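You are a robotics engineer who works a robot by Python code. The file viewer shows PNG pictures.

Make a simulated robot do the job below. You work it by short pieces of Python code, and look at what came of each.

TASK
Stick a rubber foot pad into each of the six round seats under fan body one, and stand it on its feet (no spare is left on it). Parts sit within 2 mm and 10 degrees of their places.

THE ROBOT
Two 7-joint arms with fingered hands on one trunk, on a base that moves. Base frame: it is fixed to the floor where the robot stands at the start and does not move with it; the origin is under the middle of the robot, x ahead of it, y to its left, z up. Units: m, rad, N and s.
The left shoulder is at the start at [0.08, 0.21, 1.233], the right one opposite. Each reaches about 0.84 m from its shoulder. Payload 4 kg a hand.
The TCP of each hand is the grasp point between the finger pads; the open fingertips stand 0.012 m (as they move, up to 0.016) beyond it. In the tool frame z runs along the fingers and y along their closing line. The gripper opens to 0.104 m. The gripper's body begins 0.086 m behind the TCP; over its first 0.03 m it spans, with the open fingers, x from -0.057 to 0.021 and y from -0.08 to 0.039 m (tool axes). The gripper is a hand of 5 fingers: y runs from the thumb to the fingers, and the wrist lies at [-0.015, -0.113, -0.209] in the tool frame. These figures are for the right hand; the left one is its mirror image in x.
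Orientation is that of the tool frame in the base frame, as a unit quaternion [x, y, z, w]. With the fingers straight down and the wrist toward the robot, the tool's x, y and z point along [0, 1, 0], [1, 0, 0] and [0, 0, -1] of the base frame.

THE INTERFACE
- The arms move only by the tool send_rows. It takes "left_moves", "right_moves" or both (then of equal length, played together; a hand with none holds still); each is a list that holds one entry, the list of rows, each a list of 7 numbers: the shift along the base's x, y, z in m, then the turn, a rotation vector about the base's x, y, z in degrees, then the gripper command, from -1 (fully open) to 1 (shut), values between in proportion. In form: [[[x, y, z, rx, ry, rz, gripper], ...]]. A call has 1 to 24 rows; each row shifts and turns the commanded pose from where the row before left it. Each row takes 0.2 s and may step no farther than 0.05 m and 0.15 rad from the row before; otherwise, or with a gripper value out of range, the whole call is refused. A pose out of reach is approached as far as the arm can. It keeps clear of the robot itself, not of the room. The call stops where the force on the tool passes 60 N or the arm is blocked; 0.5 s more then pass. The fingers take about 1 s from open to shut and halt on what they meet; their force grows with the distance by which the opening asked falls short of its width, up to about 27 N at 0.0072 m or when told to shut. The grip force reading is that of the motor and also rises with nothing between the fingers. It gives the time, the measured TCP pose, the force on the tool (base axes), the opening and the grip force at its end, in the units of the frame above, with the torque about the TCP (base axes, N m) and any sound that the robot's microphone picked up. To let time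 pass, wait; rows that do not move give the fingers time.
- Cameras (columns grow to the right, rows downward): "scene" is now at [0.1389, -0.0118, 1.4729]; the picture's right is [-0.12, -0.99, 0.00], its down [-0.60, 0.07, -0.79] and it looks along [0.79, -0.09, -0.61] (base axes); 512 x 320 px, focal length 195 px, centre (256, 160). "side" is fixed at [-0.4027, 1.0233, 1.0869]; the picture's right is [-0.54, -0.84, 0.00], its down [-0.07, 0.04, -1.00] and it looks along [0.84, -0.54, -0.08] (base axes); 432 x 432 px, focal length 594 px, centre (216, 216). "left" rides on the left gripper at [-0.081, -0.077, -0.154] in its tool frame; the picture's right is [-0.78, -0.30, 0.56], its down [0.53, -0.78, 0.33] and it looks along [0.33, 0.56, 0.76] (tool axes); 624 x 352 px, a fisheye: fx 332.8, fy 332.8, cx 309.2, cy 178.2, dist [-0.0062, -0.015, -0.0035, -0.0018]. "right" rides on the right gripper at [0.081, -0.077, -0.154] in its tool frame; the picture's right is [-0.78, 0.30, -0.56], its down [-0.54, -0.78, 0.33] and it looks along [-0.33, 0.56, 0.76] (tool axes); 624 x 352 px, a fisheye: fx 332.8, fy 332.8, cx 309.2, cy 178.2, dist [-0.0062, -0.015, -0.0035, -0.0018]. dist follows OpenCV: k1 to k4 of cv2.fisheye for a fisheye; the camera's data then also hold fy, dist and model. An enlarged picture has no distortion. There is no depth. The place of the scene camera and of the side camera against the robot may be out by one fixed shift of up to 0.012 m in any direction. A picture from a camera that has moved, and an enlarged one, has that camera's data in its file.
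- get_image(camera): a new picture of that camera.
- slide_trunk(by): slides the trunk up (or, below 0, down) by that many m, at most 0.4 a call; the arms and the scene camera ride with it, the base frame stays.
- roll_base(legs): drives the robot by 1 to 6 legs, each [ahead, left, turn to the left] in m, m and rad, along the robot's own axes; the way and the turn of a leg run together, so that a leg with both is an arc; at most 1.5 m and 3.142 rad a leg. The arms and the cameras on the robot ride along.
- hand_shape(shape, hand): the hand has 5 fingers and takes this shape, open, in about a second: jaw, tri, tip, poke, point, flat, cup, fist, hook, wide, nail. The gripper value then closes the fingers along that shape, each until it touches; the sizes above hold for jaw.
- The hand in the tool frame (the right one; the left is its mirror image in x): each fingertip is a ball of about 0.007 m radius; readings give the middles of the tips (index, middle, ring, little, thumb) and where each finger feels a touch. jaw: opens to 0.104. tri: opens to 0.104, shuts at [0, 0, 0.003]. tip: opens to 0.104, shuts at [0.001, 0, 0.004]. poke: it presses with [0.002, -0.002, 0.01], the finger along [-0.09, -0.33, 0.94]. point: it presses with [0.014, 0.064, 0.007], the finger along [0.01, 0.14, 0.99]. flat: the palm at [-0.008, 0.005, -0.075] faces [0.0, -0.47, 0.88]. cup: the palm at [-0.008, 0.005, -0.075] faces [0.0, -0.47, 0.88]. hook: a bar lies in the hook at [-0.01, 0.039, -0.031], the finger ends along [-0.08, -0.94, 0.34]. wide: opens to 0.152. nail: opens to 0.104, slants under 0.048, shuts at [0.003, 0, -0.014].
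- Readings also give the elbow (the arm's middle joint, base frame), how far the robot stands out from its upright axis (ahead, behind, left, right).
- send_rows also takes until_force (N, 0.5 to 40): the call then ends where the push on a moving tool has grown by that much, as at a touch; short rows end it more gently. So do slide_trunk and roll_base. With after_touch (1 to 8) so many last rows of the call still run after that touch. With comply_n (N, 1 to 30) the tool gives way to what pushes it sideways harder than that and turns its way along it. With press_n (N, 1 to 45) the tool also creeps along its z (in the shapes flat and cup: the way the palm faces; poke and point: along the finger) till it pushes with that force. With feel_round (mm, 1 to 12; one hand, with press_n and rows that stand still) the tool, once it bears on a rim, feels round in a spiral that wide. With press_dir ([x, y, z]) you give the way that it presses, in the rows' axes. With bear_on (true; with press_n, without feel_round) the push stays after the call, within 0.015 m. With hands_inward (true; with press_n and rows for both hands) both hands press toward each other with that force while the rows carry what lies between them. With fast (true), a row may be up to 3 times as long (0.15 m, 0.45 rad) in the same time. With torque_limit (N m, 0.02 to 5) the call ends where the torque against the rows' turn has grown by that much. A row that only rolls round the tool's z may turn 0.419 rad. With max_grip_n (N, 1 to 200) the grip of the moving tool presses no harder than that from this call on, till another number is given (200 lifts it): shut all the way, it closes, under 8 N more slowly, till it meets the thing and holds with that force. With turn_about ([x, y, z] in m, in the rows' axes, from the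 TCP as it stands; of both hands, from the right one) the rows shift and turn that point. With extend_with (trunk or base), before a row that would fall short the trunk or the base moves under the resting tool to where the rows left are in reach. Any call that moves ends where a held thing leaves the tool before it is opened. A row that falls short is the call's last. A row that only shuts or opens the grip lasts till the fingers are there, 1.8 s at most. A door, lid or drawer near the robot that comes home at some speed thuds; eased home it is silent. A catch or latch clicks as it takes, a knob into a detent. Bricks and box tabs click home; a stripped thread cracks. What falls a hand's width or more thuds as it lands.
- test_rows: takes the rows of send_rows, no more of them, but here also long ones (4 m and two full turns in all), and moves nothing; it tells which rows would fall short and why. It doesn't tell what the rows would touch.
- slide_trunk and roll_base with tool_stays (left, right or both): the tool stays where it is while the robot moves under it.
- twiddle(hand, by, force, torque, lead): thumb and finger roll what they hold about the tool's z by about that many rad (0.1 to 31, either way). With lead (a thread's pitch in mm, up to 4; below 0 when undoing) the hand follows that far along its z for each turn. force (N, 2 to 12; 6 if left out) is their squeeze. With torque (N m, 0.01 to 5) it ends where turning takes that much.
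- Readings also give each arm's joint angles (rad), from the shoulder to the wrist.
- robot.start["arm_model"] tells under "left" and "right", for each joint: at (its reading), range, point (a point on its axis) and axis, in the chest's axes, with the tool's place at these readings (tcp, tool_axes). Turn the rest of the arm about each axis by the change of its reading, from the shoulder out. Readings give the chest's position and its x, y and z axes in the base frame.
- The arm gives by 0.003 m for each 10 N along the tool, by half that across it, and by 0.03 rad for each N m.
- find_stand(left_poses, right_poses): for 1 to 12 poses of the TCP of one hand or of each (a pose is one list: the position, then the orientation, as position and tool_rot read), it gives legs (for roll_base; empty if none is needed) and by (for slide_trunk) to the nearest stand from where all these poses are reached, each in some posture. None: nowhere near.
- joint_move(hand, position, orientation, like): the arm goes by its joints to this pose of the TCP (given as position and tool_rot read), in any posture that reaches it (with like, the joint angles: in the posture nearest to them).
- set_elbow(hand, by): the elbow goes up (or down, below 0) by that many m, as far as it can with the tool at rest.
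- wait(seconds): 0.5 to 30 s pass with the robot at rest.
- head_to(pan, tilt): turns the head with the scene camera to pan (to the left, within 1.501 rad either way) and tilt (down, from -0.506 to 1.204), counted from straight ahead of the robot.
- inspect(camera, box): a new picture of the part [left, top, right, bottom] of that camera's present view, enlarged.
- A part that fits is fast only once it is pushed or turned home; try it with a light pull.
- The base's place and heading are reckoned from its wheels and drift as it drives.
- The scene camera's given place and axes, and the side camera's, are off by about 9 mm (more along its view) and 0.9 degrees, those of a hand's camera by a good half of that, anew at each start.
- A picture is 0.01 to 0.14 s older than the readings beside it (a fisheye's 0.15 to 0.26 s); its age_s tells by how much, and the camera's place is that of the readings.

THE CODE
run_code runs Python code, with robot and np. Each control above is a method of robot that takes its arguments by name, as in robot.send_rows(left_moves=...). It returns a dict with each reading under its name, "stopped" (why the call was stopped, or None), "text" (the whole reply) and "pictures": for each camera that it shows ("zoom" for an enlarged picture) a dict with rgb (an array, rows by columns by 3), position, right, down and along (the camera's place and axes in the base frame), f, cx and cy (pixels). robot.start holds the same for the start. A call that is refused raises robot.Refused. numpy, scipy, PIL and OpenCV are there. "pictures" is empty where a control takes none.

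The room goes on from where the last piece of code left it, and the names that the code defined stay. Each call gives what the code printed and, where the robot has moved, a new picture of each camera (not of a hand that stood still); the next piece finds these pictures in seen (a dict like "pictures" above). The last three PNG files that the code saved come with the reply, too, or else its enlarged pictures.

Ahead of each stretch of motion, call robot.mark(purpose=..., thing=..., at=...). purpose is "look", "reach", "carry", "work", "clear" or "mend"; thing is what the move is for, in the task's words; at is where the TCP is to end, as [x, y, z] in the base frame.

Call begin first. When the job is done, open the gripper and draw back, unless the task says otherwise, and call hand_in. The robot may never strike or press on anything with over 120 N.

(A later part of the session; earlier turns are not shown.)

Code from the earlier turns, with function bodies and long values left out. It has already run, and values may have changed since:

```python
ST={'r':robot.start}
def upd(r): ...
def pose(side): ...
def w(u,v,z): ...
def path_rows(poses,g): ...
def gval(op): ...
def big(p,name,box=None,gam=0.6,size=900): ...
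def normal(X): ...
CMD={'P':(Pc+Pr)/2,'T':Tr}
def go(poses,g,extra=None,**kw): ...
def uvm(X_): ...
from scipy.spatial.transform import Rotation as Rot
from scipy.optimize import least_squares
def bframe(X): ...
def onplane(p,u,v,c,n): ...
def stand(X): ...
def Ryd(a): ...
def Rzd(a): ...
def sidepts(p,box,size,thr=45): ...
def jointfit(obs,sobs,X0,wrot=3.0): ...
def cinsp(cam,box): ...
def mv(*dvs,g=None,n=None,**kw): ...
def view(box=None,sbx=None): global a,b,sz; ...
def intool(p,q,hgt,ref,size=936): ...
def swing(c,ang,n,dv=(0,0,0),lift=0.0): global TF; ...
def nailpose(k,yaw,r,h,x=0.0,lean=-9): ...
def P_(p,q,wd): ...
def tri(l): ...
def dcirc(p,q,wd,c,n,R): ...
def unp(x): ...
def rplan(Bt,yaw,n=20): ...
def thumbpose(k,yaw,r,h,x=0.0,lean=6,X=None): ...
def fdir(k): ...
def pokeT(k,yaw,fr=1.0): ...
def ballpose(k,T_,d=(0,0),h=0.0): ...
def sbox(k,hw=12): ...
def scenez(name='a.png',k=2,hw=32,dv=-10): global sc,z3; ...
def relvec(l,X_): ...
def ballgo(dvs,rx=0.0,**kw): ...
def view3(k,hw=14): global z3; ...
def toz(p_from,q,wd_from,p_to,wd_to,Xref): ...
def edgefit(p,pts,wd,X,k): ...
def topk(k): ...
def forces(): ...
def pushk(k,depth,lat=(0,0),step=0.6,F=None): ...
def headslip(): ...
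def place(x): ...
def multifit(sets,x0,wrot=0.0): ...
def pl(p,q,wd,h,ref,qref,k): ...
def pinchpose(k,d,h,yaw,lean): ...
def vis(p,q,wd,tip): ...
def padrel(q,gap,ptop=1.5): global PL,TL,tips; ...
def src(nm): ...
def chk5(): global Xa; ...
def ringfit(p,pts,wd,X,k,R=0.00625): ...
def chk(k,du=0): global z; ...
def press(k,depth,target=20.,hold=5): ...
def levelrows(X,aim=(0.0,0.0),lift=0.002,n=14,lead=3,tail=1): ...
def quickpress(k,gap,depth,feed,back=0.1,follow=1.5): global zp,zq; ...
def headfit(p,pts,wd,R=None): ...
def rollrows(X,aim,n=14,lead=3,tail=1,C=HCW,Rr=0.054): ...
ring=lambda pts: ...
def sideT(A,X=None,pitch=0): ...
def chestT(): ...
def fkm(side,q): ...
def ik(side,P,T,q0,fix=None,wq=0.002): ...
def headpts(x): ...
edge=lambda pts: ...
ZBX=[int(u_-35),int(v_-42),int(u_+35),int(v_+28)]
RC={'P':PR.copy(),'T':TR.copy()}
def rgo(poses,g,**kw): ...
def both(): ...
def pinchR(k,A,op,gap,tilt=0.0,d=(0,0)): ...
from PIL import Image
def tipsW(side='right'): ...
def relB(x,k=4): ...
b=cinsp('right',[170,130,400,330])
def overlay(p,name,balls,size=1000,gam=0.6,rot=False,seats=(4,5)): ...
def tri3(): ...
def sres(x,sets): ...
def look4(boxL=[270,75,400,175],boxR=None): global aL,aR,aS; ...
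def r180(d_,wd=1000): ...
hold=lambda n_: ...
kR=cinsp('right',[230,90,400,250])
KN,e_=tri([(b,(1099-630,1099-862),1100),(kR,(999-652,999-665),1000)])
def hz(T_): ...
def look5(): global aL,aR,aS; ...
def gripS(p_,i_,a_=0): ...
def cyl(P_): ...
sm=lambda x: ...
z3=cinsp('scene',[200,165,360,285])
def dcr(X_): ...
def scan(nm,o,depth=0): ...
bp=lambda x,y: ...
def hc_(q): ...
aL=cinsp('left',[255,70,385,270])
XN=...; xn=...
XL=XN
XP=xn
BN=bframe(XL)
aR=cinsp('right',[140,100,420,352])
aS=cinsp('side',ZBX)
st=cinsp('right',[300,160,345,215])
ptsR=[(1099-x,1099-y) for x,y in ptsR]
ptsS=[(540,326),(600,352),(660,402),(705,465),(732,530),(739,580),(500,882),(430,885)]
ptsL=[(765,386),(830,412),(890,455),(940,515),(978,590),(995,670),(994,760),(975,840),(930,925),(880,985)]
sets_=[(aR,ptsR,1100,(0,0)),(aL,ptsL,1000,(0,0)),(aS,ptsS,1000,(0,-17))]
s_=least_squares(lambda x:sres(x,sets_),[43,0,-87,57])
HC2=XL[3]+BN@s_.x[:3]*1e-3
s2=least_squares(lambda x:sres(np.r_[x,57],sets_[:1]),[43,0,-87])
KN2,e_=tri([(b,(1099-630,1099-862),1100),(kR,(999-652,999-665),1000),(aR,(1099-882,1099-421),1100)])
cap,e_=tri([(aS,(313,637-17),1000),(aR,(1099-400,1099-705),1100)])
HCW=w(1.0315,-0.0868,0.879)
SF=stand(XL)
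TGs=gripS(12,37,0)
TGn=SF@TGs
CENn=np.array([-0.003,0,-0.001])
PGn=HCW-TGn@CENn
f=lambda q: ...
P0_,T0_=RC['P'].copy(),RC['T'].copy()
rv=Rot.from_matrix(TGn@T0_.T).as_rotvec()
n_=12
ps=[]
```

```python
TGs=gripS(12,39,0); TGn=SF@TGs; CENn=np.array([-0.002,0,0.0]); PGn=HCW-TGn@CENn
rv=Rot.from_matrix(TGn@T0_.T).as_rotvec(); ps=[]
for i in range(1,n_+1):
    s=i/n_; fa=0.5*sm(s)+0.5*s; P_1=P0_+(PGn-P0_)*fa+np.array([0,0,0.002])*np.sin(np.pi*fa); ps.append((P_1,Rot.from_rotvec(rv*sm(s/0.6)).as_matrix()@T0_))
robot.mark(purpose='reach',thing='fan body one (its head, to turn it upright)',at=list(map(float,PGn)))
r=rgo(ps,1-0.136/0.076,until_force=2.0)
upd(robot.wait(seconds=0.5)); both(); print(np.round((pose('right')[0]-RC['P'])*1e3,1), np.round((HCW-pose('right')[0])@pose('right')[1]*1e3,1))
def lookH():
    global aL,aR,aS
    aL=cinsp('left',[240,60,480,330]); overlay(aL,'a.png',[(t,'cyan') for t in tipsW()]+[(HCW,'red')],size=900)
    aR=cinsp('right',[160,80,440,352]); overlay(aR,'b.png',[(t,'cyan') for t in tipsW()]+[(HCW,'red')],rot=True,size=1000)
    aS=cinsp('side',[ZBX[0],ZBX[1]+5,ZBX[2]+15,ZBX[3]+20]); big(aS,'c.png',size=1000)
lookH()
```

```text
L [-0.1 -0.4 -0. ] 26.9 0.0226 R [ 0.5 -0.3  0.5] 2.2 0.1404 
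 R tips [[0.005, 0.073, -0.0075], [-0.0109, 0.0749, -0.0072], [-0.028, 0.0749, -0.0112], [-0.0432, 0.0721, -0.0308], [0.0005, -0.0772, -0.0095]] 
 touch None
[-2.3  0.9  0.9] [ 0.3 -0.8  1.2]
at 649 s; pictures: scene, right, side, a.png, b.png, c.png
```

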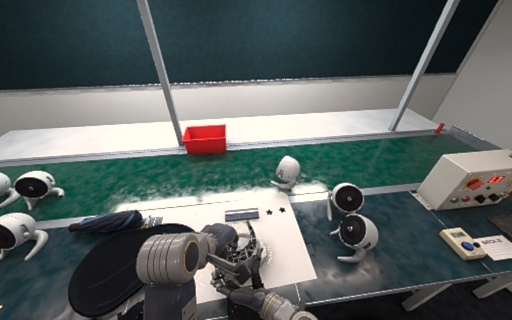

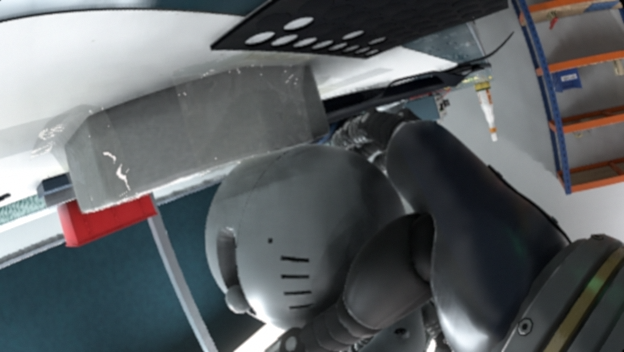

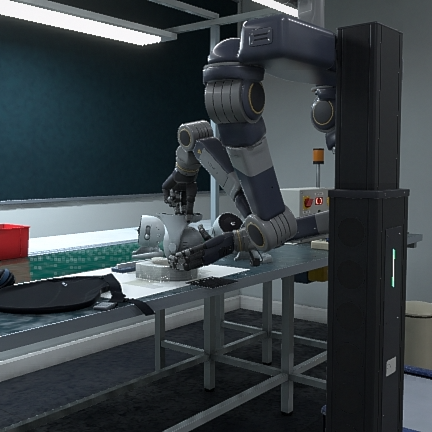

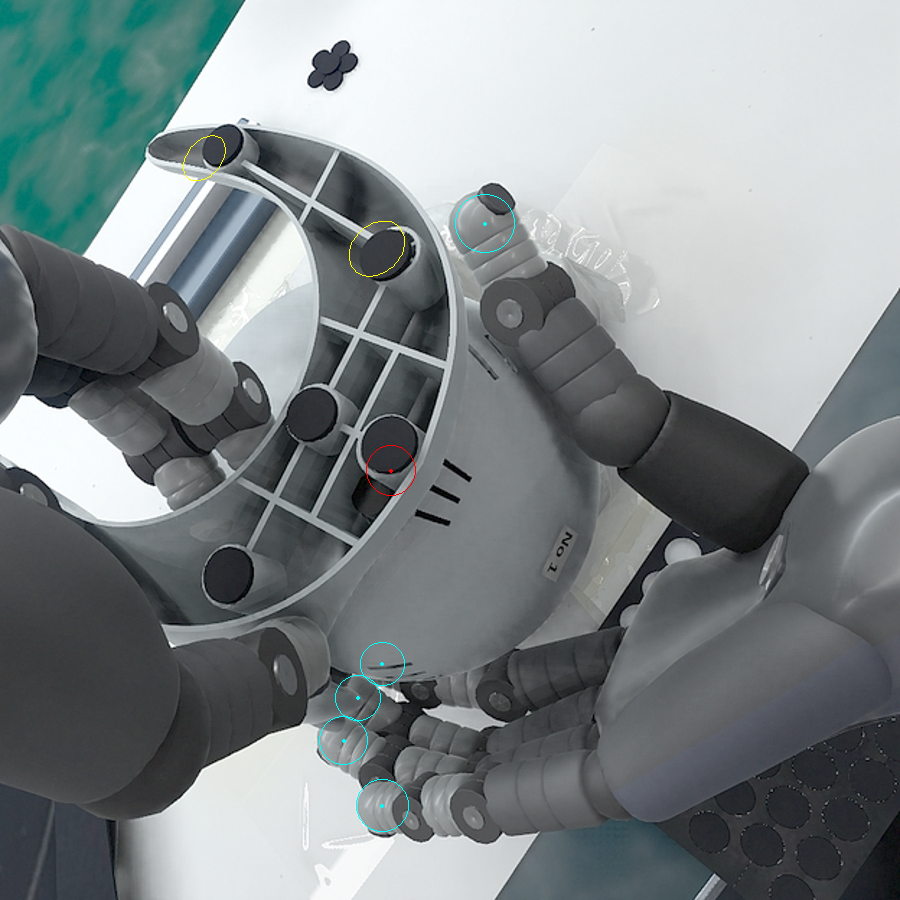

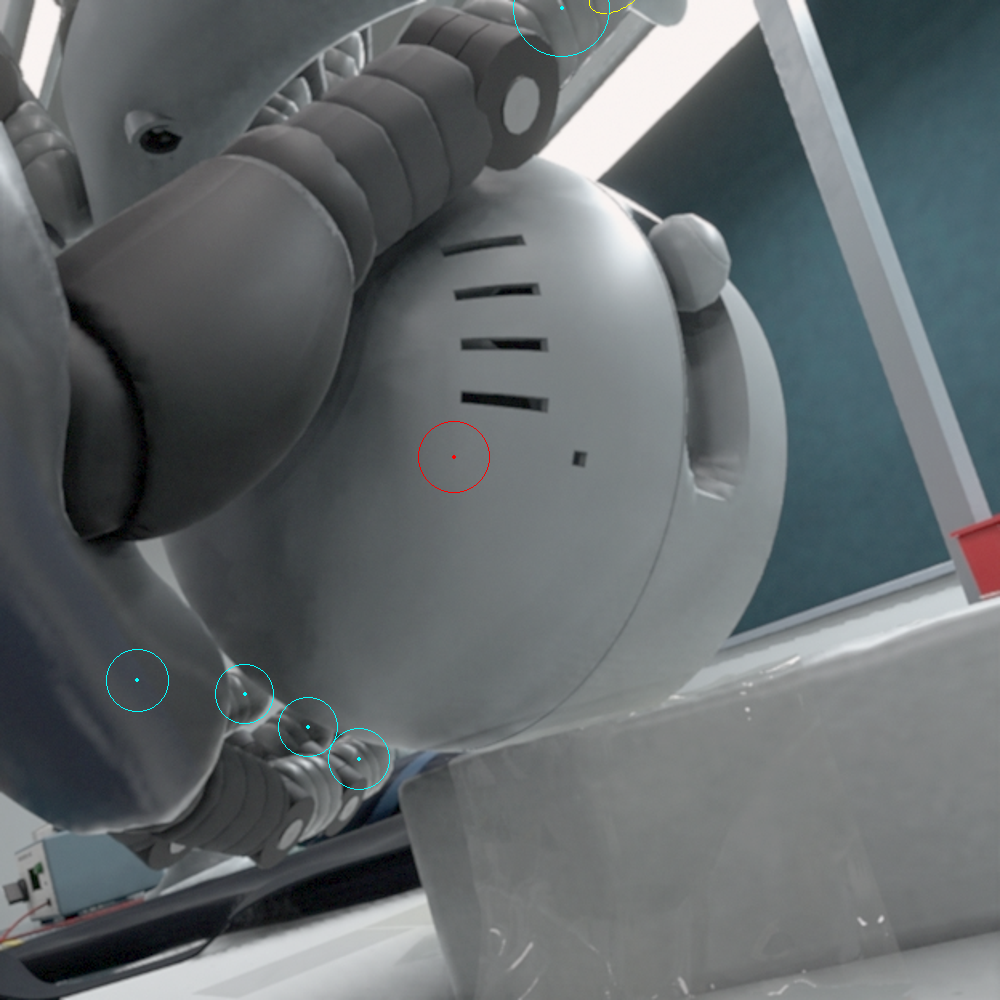

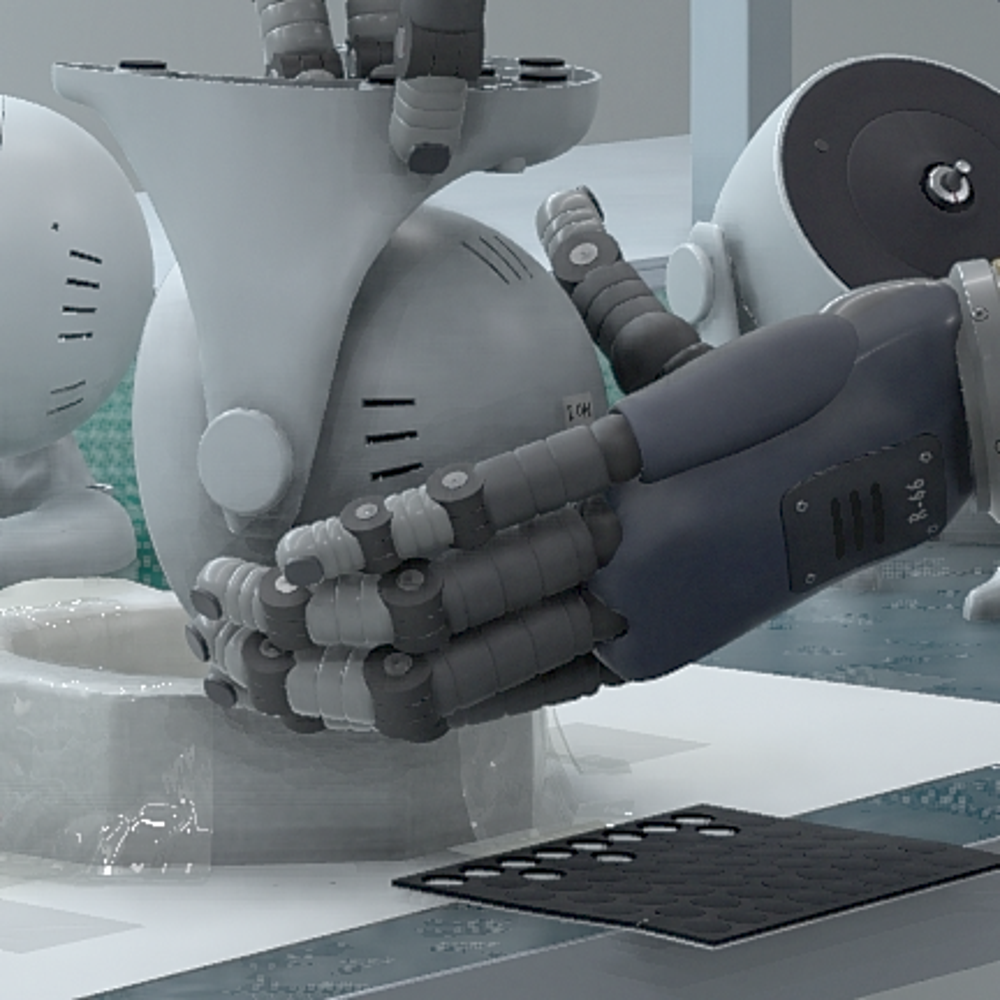

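```python
Pr,Tr=pose('right')
tl=lambda X_:np.round((X_-Pr)@Tr*1e3,1)
for nm,q in [('tip',(485,226)),('IP',(530,303)),('prox',(570,365)),('MCP',(617,424)),('base',(760,492))]:
    print(nm,tl(onplane(aL,*P_(aL,q,900),Pr,Tr[:,0])))
for nm,q in [('tip',(562,8)),('IP',(480,80)),('MCP',(290,195))]:
    print('R',nm,tl(onplane(aR,*P_(aR,(999-q[0],999-q[1]),1000),Pr,Tr[:,0])))
print('scale px/mm at thumb',aL['f']*900/aL['rgb'].shape[1]/np.linalg.norm(Pr+Tr@np.array([0,-.06,-.05])-aL['position'])/1e3)
ptsR=[(163,545),(190,610),(230,668),(300,715),(400,748),(460,752),(545,160),(600,183)]
ptsR=[(999-x,999-y) for x,y in ptsR]
ptsS=[(430,204),(480,218),(530,255),(575,312),(600,370),(607,410)]
ptsL=[(468,300),(598,480),(596,540),(575,590),(540,630),(480,665),(420,680),(360,675)]
aS1=aS
sets_=[(aR,ptsR,1000,(0,0)),(aL,ptsL,900,(0,0)),(aS,ptsS,1000,(0,-14))]
s_=least_squares(lambda x:sres(np.r_[x,56.5],sets_),[43,0,-87]); print(s_.fun.round(1)); HC2=XL[3]+BN@s_.x[:3]*1e-3; print(uvm(HC2),tl(HC2))
```

```text
tip [ -0.  -76.8  -9.8]
IP [  0.  -61.5 -24.9]
prox [  0.  -49.4 -37.9]
MCP [ -0.  -38.7 -52.4]
base [  0.  -34.5 -86. ]
R tip [ -0.  -77.1  -8.2]
R IP [  0.  -66.  -24.5]
R MCP [ -0.  -49.9 -59.2]
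scale px/mm at thumb 4.0377826165861475
[ 0.5  0.9  1.5  0.3 -0.4 -0.4  0.7  1.  -2.1 -0.8  0.6  0.7  0.2 -0.9 -1.1 -1.7 -0.6  0.6  0.1 -0.3 -0.3 -0.5]
[1031.1  -85.2  877.3] [0.5 1.5 0.8]
at 649 s; pictures: none, as the robot has not moved
```

```python
robot.mark(purpose='reach',thing='fan body one (grip its head)',at=list(map(float,RC['P'])))
r=rgo([(RC['P']+RC['T']@np.array([0,-0.002,0]),RC['T'])]*2,1.0,max_grip_n=4); both(); lookH()
```

```text
L [-0.2 -0.   1.3] 26.9 0.0227 R [ 0.3  1.3 -1.2] 0.0 0.122 
 R tips [[0.0058, 0.0655, -0.0011], [-0.0107, 0.0642, 0.0009], [-0.0289, 0.0678, -0.0034], [-0.043, 0.0636, -0.0234], [0.0005, -0.071, -0.0046]] 
 touch [[0.0064, 0.0522, -0.02], None, None, None, None]
at 650 s; pictures: scene, right, side, a.png, b.png, c.png
```

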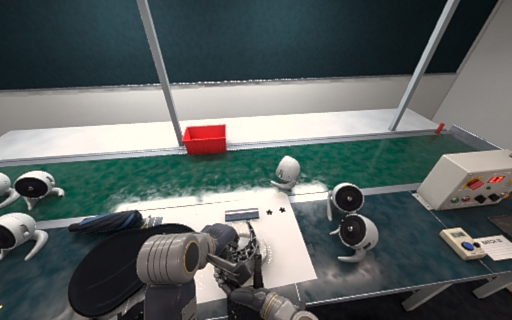

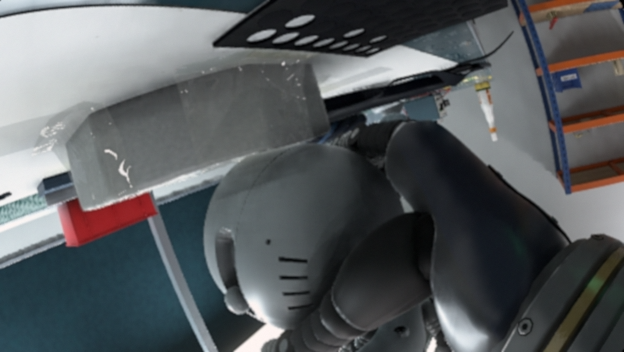

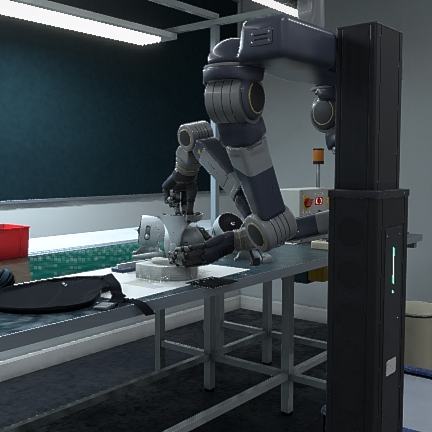

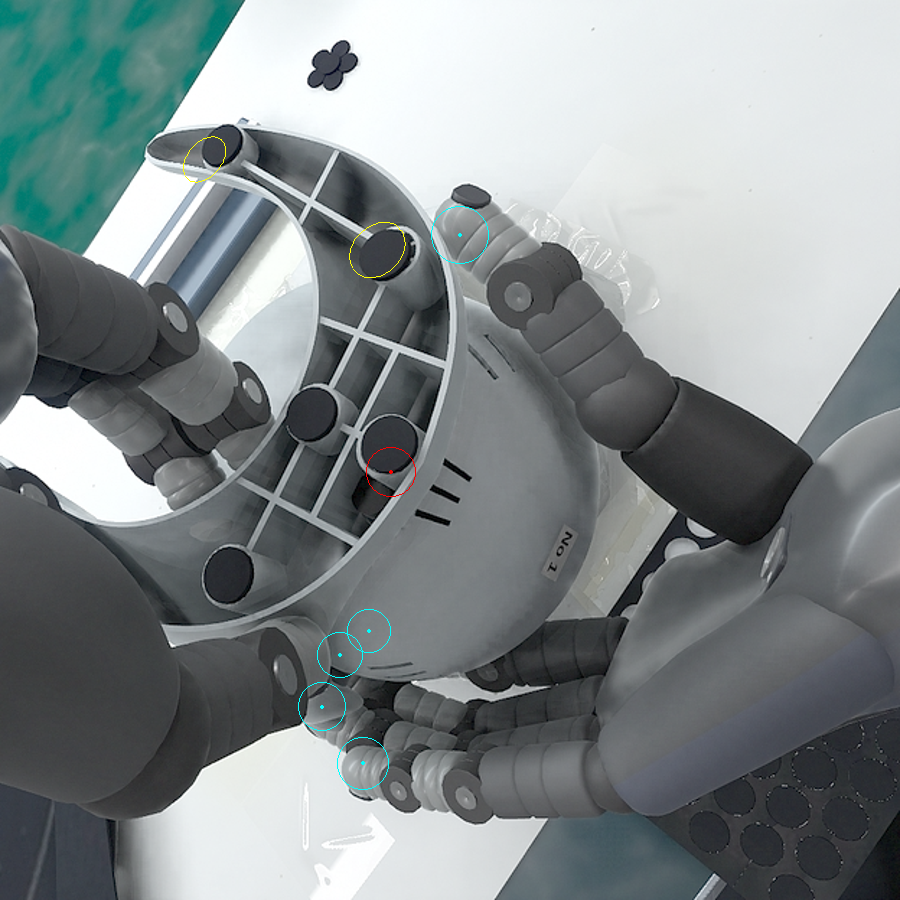

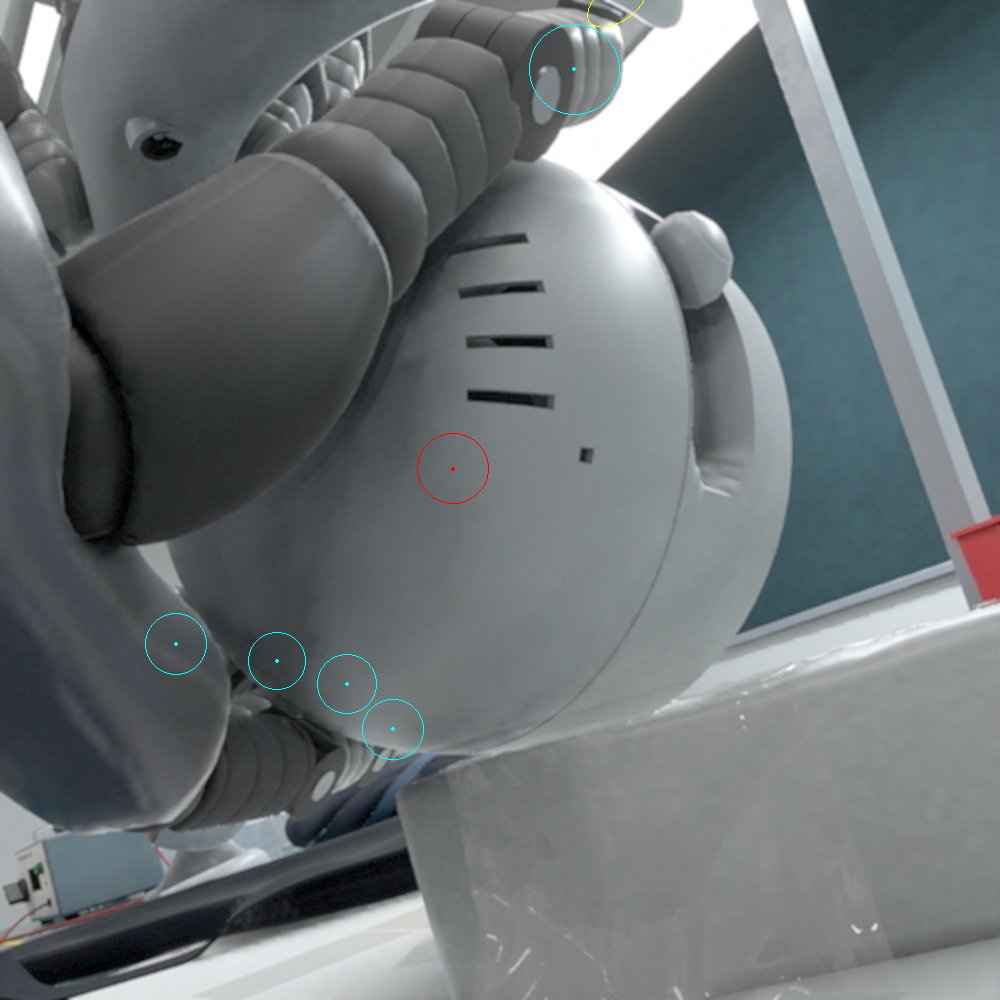

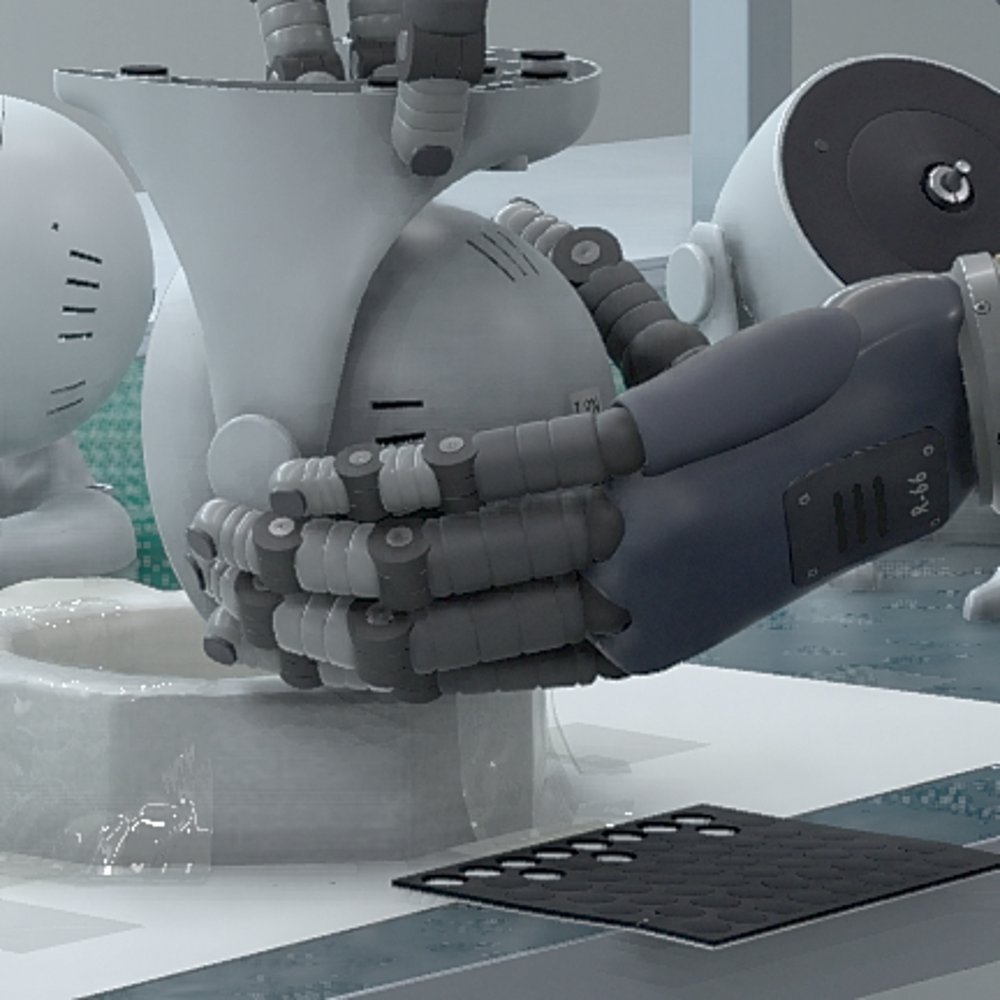

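```python
for f_ in (6,13,200):
    r=rgo(hold(1),1.0,max_grip_n=f_); both()
upd(robot.wait(seconds=0.5)); both(); lookH()
```

```text
L [-0.  -0.5 -0. ] 26.8 0.0232 R [0.  0.4 0.6] 5.7 0.1092 
 R tips [[0.0056, 0.0611, 0.0008], [-0.0111, 0.0593, 0.0039], [-0.0278, 0.0632, -0.0007], [-0.0426, 0.0539, -0.0172], [0.0001, -0.0614, 0.0]] 
 touch [[0.0079, 0.0472, -0.0305], [-0.0087, 0.0536, 0.0042], [-0.0249, 0.0577, -0.0092], None, [0.0004, -0.0479, -0.0257]]
L [ 1.1 -0.6 -0.3] 26.6 0.0232 R [-0.6  0.8  0.8] 13.6 0.0989 
 R tips [[0.0056, 0.0611, 0.0008], [-0.0124, 0.0603, 0.0043], [-0.0283, 0.063, -0.0005], [-0.0435, 0.0536, -0.0182], [-0.0004, -0.0583, 0.0009]] 
 touch [[0.0076, 0.0479, -0.0299], [-0.0098, 0.0565, 0.0034], [-0.0271, 0.0588, -0.0037], [-0.0401, 0.0488, -0.0155], [0.0008, -0.0478, -0.0235]]
L [ 0.9 -0.4 -0.1] 26.9 0.0232 R [-1.2 -0.4  3.1] 27.4 0.0995 
 R tips [[0.0059, 0.0601, 0.0005], [-0.0124, 0.0603, 0.0043], [-0.0291, 0.0615, -0.0006], [-0.0437, 0.0555, -0.0178], [-0.0002, -0.0568, 0.0015]] 
 touch [[0.0053, 0.0586, -0.0041], [-0.01, 0.0555, 0.0038], [-0.0272, 0.0586, -0.0025], None, [0.0019, -0.0482, -0.0188]]
L [ 1.  -0.1  0. ] 27.1 0.0232 R [-1.5 -0.1  3.6] 26.8 0.0993 
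 R tips [[0.0059, 0.0601, 0.0005], [-0.0121, 0.0611, 0.0042], [-0.0289, 0.0621, -0.001], [-0.0429, 0.0563, -0.0174], [-0.0002, -0.0563, 0.002]] 
 touch [[0.0054, 0.0578, -0.0042], [-0.0101, 0.057, 0.0035], [-0.0275, 0.0589, -0.0028], None, [0.0024, -0.0481, -0.0193]]
at 653 s; pictures: scene, right, side, a.png, b.png, c.png
```

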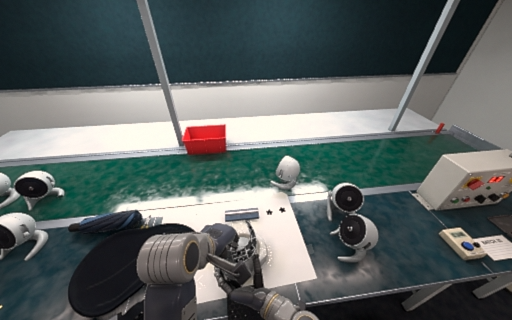

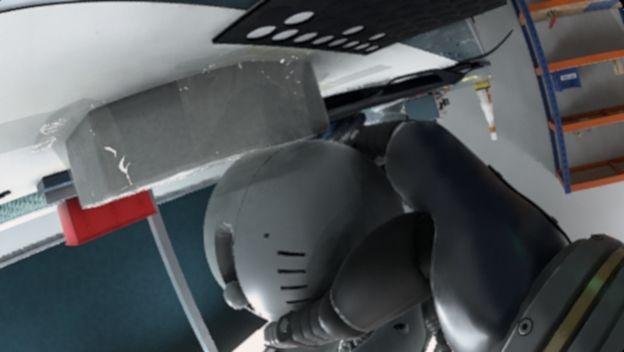

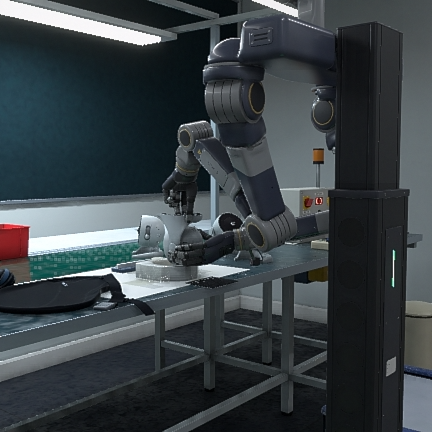

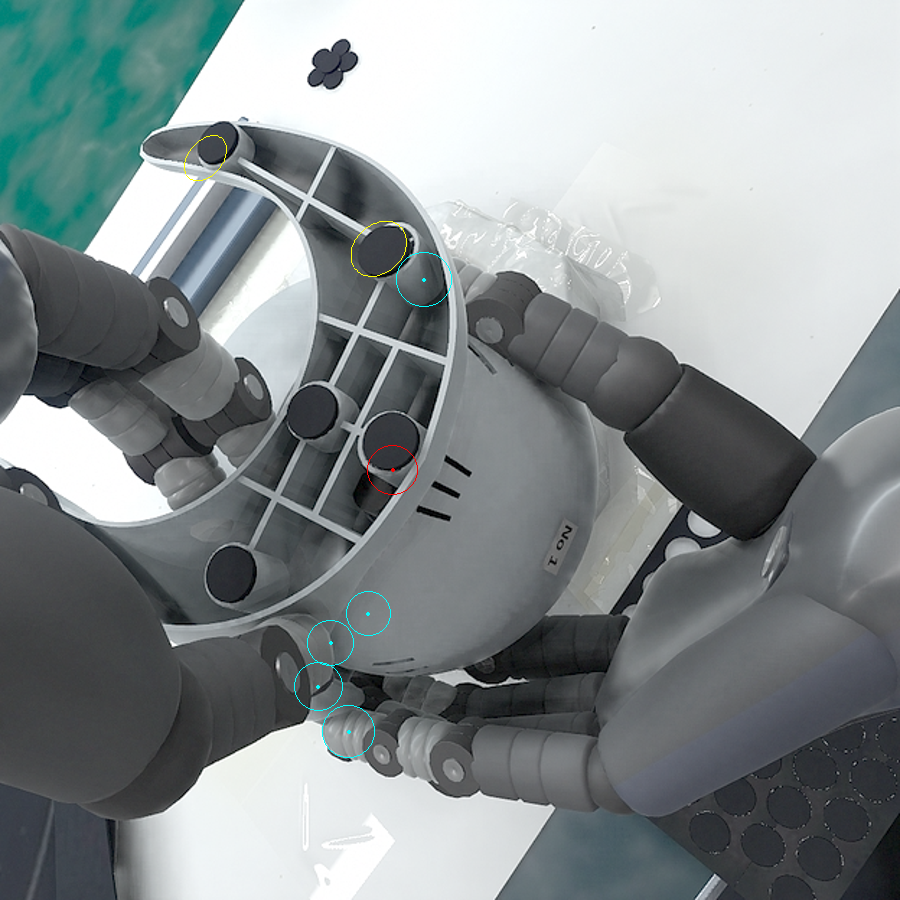

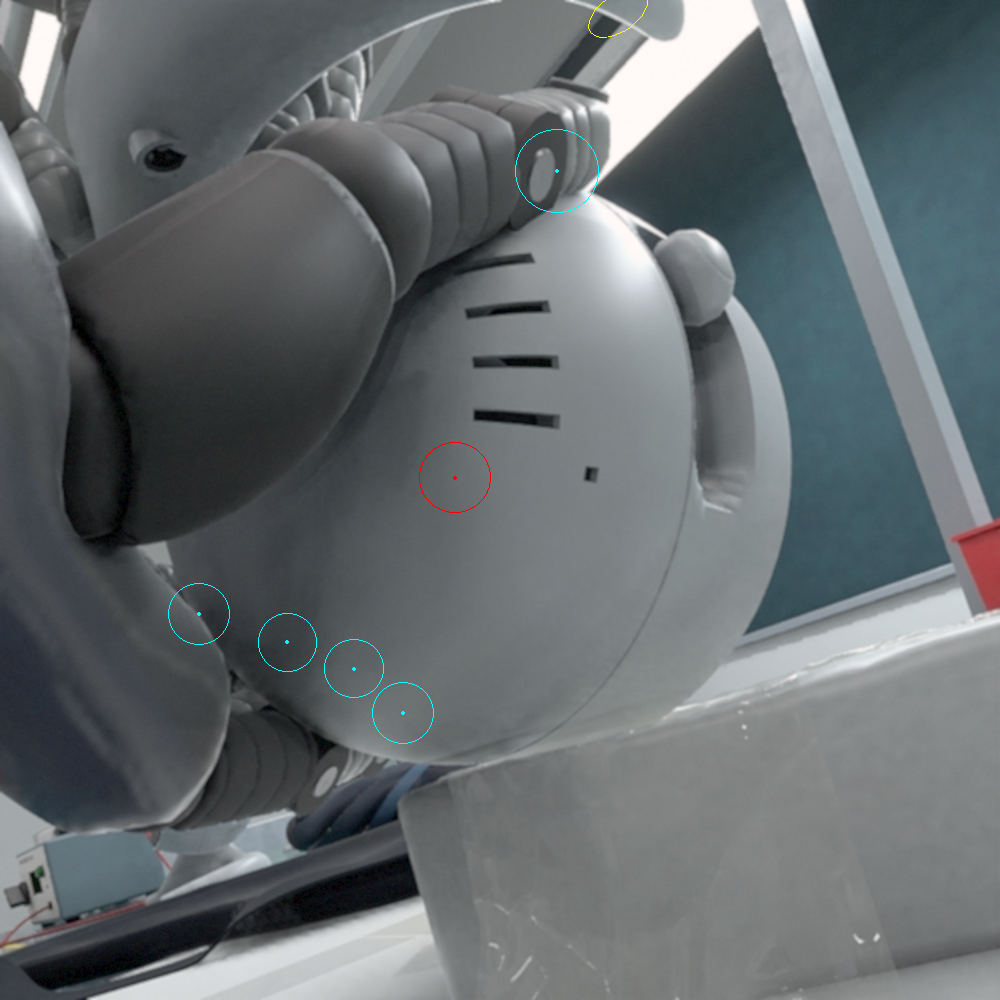

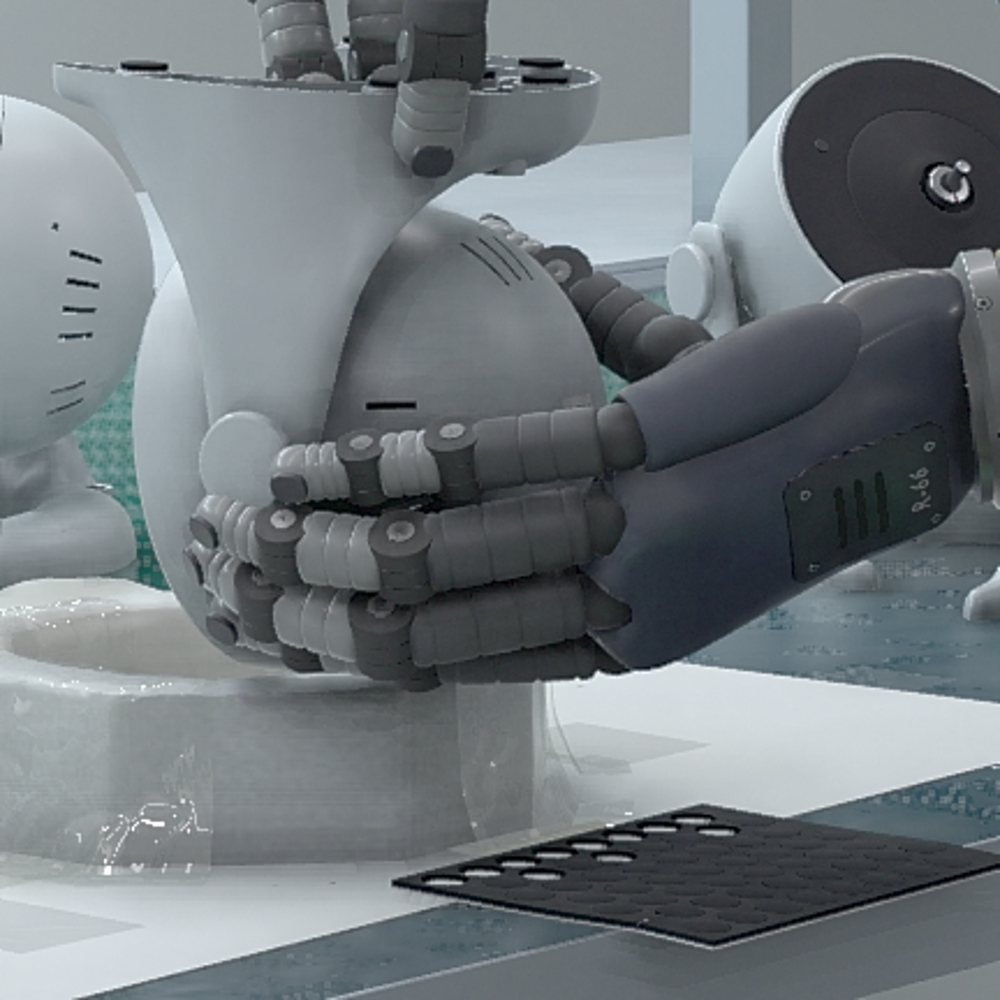

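```python
Pl,Tl=CMD['P'].copy(),CMD['T'].copy(); print(uvm(Pl),uvm(pose('left')[0]))
LREST=w(0.90,0.19,1.06)
B0,B1,B2,B3=Pl,Pl+[0,0,0.11],LREST+w(0.03,-0.12,0.01),LREST
n_=13; psl=[(Pl+[0,0,0.0003],Tl),(Pl+[0,0,0.001],Tl)]
for i in range(1,n_+1):
    s=0.6*sm(i/n_)+0.4*(i/n_)**1.5
    psl.append(((1-s)**3*B0+3*(1-s)**2*s*B1+3*(1-s)*s*s*B2+s**3*B3,Tl))
print([relB(p_,1) for p_,_ in psl])
print(robot.test_rows(left_moves=[path_rows([(Pl,Tl)]+psl,gval(0.044))])['text'][:300])
```

```text
[1000.   -61.6  956. ] [1000.4  -60.2  953.9]
[array([ 0.6, -5. , -3.4]), array([ 0.6, -5. , -2.7]), array([ 0.8, -4.8,  2.3]), array([ 0.9, -3.1, 15.6]), array([ 0.6,  1.9, 32.8]), array([-0.8, 12.3, 51. ]), array([-3.3, 29.1, 67.9]), array([-6.9, 52.6, 81.9]), array([-11.1,  82. ,  92.3]), array([-15.5, 115.4,  98.9]), array([-19.4, 150.8, 102.1]), array([-22.3, 185.6, 102.8]), array([-24. , 217.5, 101.9]), array([-24.7, 244.6, 100.2]), array([-24.5, 265.3,  98.5])]
every row is in reach
left fingertips at the last pose, as now bent (base frame): [[0.817, 0.447, 1.054], [0.816, 0.465, 1.054], [0.795, 0.485, 1.123], [0.797, 0.497, 1.128], [0.778, 0.46, 1.055]]
at 653 s; pictures: scene, side
```

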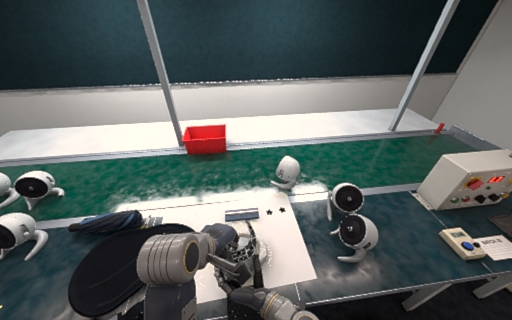

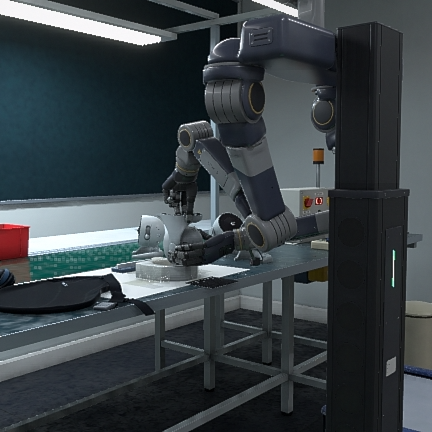

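```python
robot.mark(purpose='clear',thing='fan body one (its stand)',at=list(map(float,LREST)))
r=go(psl,gval(0.044)); upd(robot.wait(seconds=0.5)); both(); print(ST['r']['left_elbow'],ST['r']['right_elbow'])
scenez('a.png',k=2,hw=30,dv=-6)
aS=cinsp('side',[ZBX[0],ZBX[1]-5,ZBX[2]+15,ZBX[3]+10]); big(aS,'c.png',size=1000)
```

```text
L [-0.2 -0.   0. ] 0.0 0.0439 R [ 0.1 -0.1  3.2] 27.2 0.0993 
 R tips [[0.0059, 0.0601, 0.0005], [-0.011, 0.0603, 0.0033], [-0.0282, 0.0605, -0.0002], [-0.0429, 0.0582, -0.0203], [0.0002, -0.0568, 0.0019]] 
 touch [[0.0059, 0.0587, -0.0028], [-0.0099, 0.0568, 0.0043], [-0.0266, 0.0581, -0.0034], None, [0.0025, -0.0484, -0.0203]]
[0.9055, 0.2919, 1.3281] [0.6131, -0.1084, 0.9656]
at 657 s; pictures: scene, left, side, a.png, c.png
```

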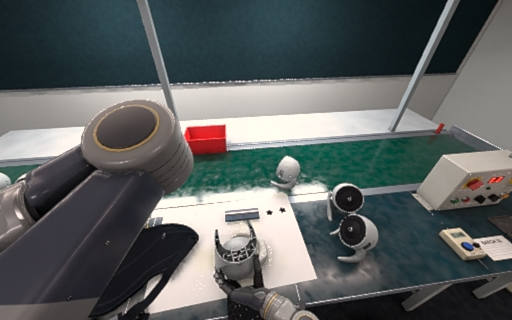

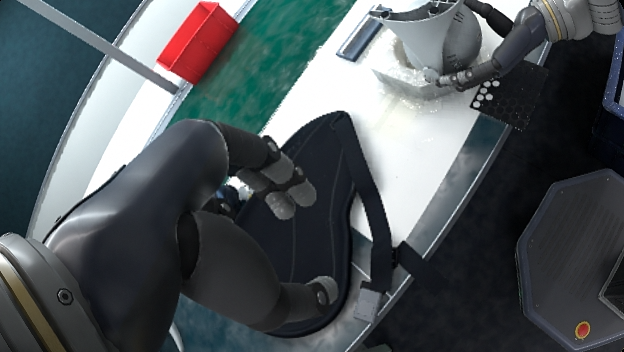

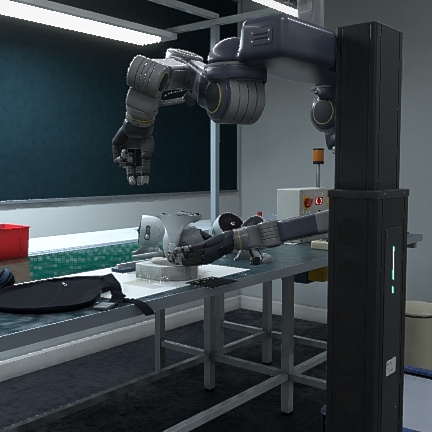

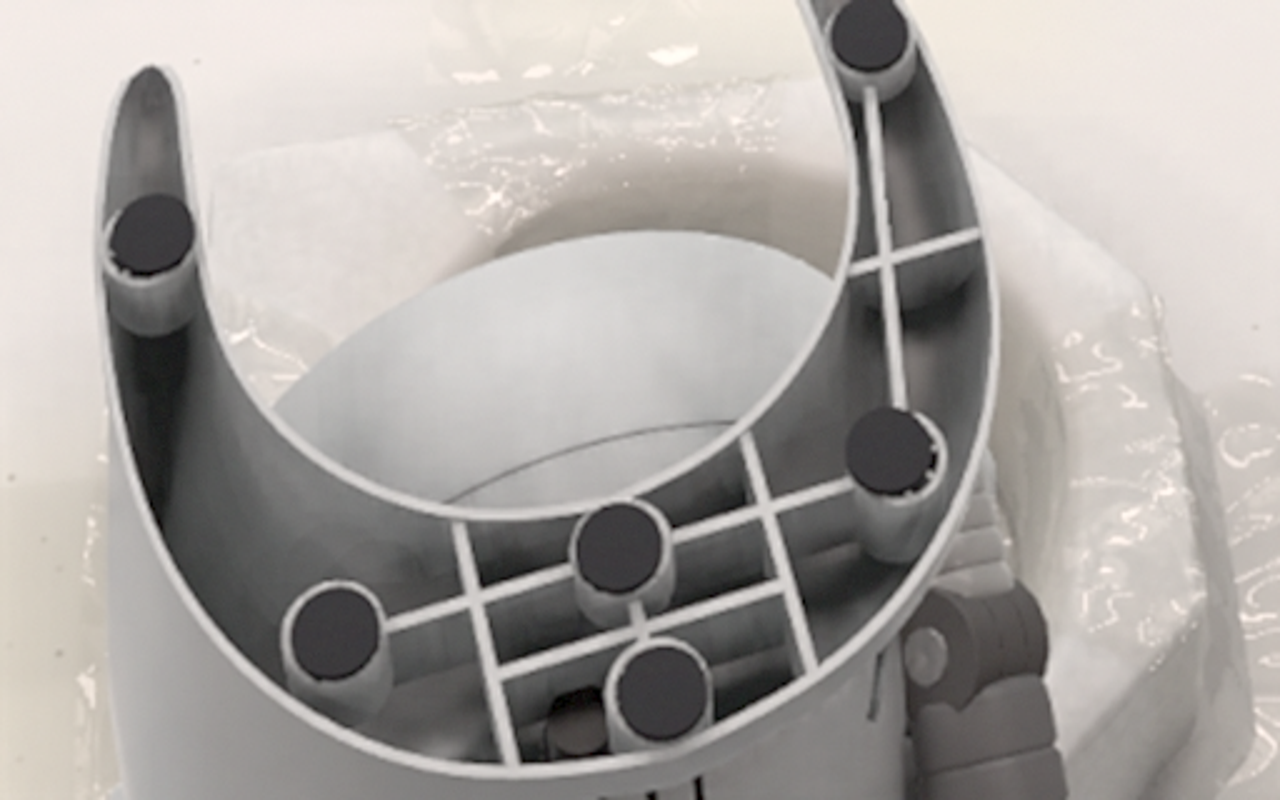

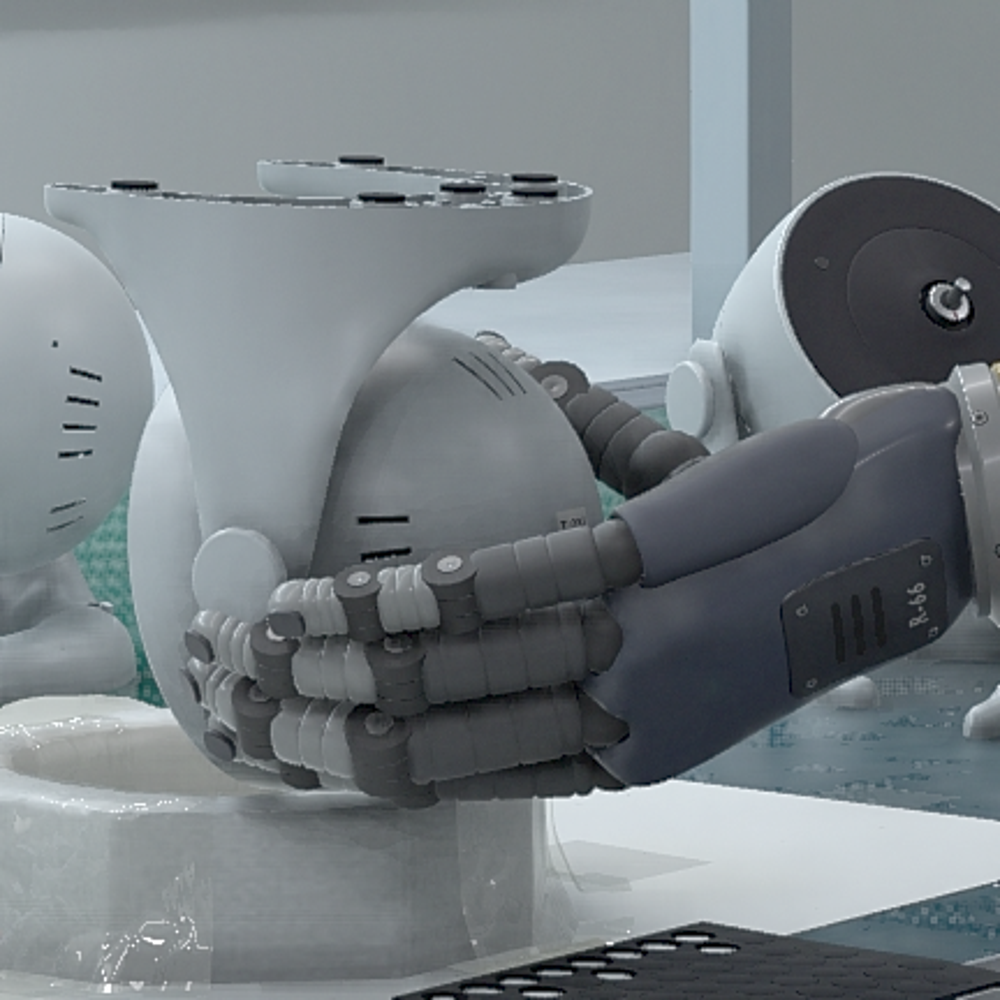

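```python
XN,xn=multifit([(z3,1280,{6:(476,598),7:(767,507),8:(884,259),9:(642,632),10:(783,585),11:(499,672),1:(333,632),2:(620,548),3:(660,690),4:(896,458),0:(149,240),5:(869,35)},0.4,True),
 (aS,1000,{(0,0.3,-0.8,1.5):(135,183),(1,-0.4,-0.2,1.5):(381,195),(2,-0.2,0.3,1.5):(462,186),(3,-0.7,-0.3,1.5):(534,190),(4,0.9,0.9,1.5):(534,176),(5,0.3,-0.5,1.5):(361,158)},0.3,True)],XP)
Pr,Tr=pose('right'); print('TCP',uvm(Pr),uvm(RC['P']),np.degrees(Rot.from_matrix(Tr@RC['T'].T).as_rotvec()).round(2))
SFn=stand(XN); TGs=SFn.T@Tr; print('tool in stand',TGs,'\nplanned',gripS(12,39,0))
Bn=bframe(XN); print('TCP rel seat 3',np.round((Pr-XN[3])@Bn*1e3,1))
print(ST['r']['right_joint angles'],ST['r']['right_ft_torque'],ST['r']['chest position'])
print(robot.start['arm_model']['right'] if False else [j['range'] for j in robot.start['arm_model']['right']['joints']] if 'joints' in robot.start['arm_model']['right'] else robot.start['arm_model']['right'])
```

```text
seat3 [991.3 -97.5 956.1] yaw,pitch(front down +),roll(right down +) [28.8 -1.8  0.9] shifts [-5.8  2.7  1.3 -2.2] rms 0.89 max 3.6
TCP [1032.2  -87.9  879.8] [1032.3  -89.5  878.7] [ 0.38 -0.08 -0.14]
tool in stand [[ 0.2116  0.0684  0.975 ]
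 [ 0.6151 -0.7845 -0.0785]
 [ 0.7595  0.6163 -0.2081]] 
planned [[ 0.1616  0.1308  0.9781]
 [ 0.6293 -0.7771  0.    ]
 [ 0.7602  0.6156 -0.2079]]
TCP rel seat 3 [ 38.8   0.3 -77.9]
[0.133, -0.435, -0.375, 1.724, 1.522, -0.515, 2.231] [0.07, 0.02, -0.01] [0.612, 0.0991, 1.228]
{'at': [-0.10315, 0.27122, -0.07278, 2.0382, -0.08866, -1.66976, 0.14155], 'range': [[-1.8675, 1.8675], [-1.15192, 2.16421], [-2.56563, 2.56563], [0.03491, 2.56563], [-2.86234, 2.86234], [-2.00713, 2.00713], [-3.00197, 3.00197]], 'point': [[0.0772, -0.2104, 0.0702], [0.0774, -0.2104, 0.0002], [0.1015, -0.2079, -0.0865], [0.139, -0.2055, -0.2941], [0.1952, -0.194, -0.2146], [0.3432, -0.1654, -0.077], [0.3855, -0.1654, -0.1328]], 'axis': [[0.0021, 0.0003, -1.0], [0.1029, -0.9947, -0.0001], [0.2685, 0.0279, -0.9629], [0.1723, -0.9849, 0.0195], [0.7251, 0.1402, 0.6742], [0.1126, -0.99, 0.0849], [0.6044, 0.0004, -0.7967]], 'slides': [False, False, False, False, False, False, False], 'tcp': [0.4573, -0.1503, -0.2859], 'tool_axes': [[-0.0001, 1.0, 0.0004], [1.0, 0.0001, 0.0032], [0.0032, 0.0004, -1.0]]}
at 657 s; pictures: none, as the robot has not moved
```

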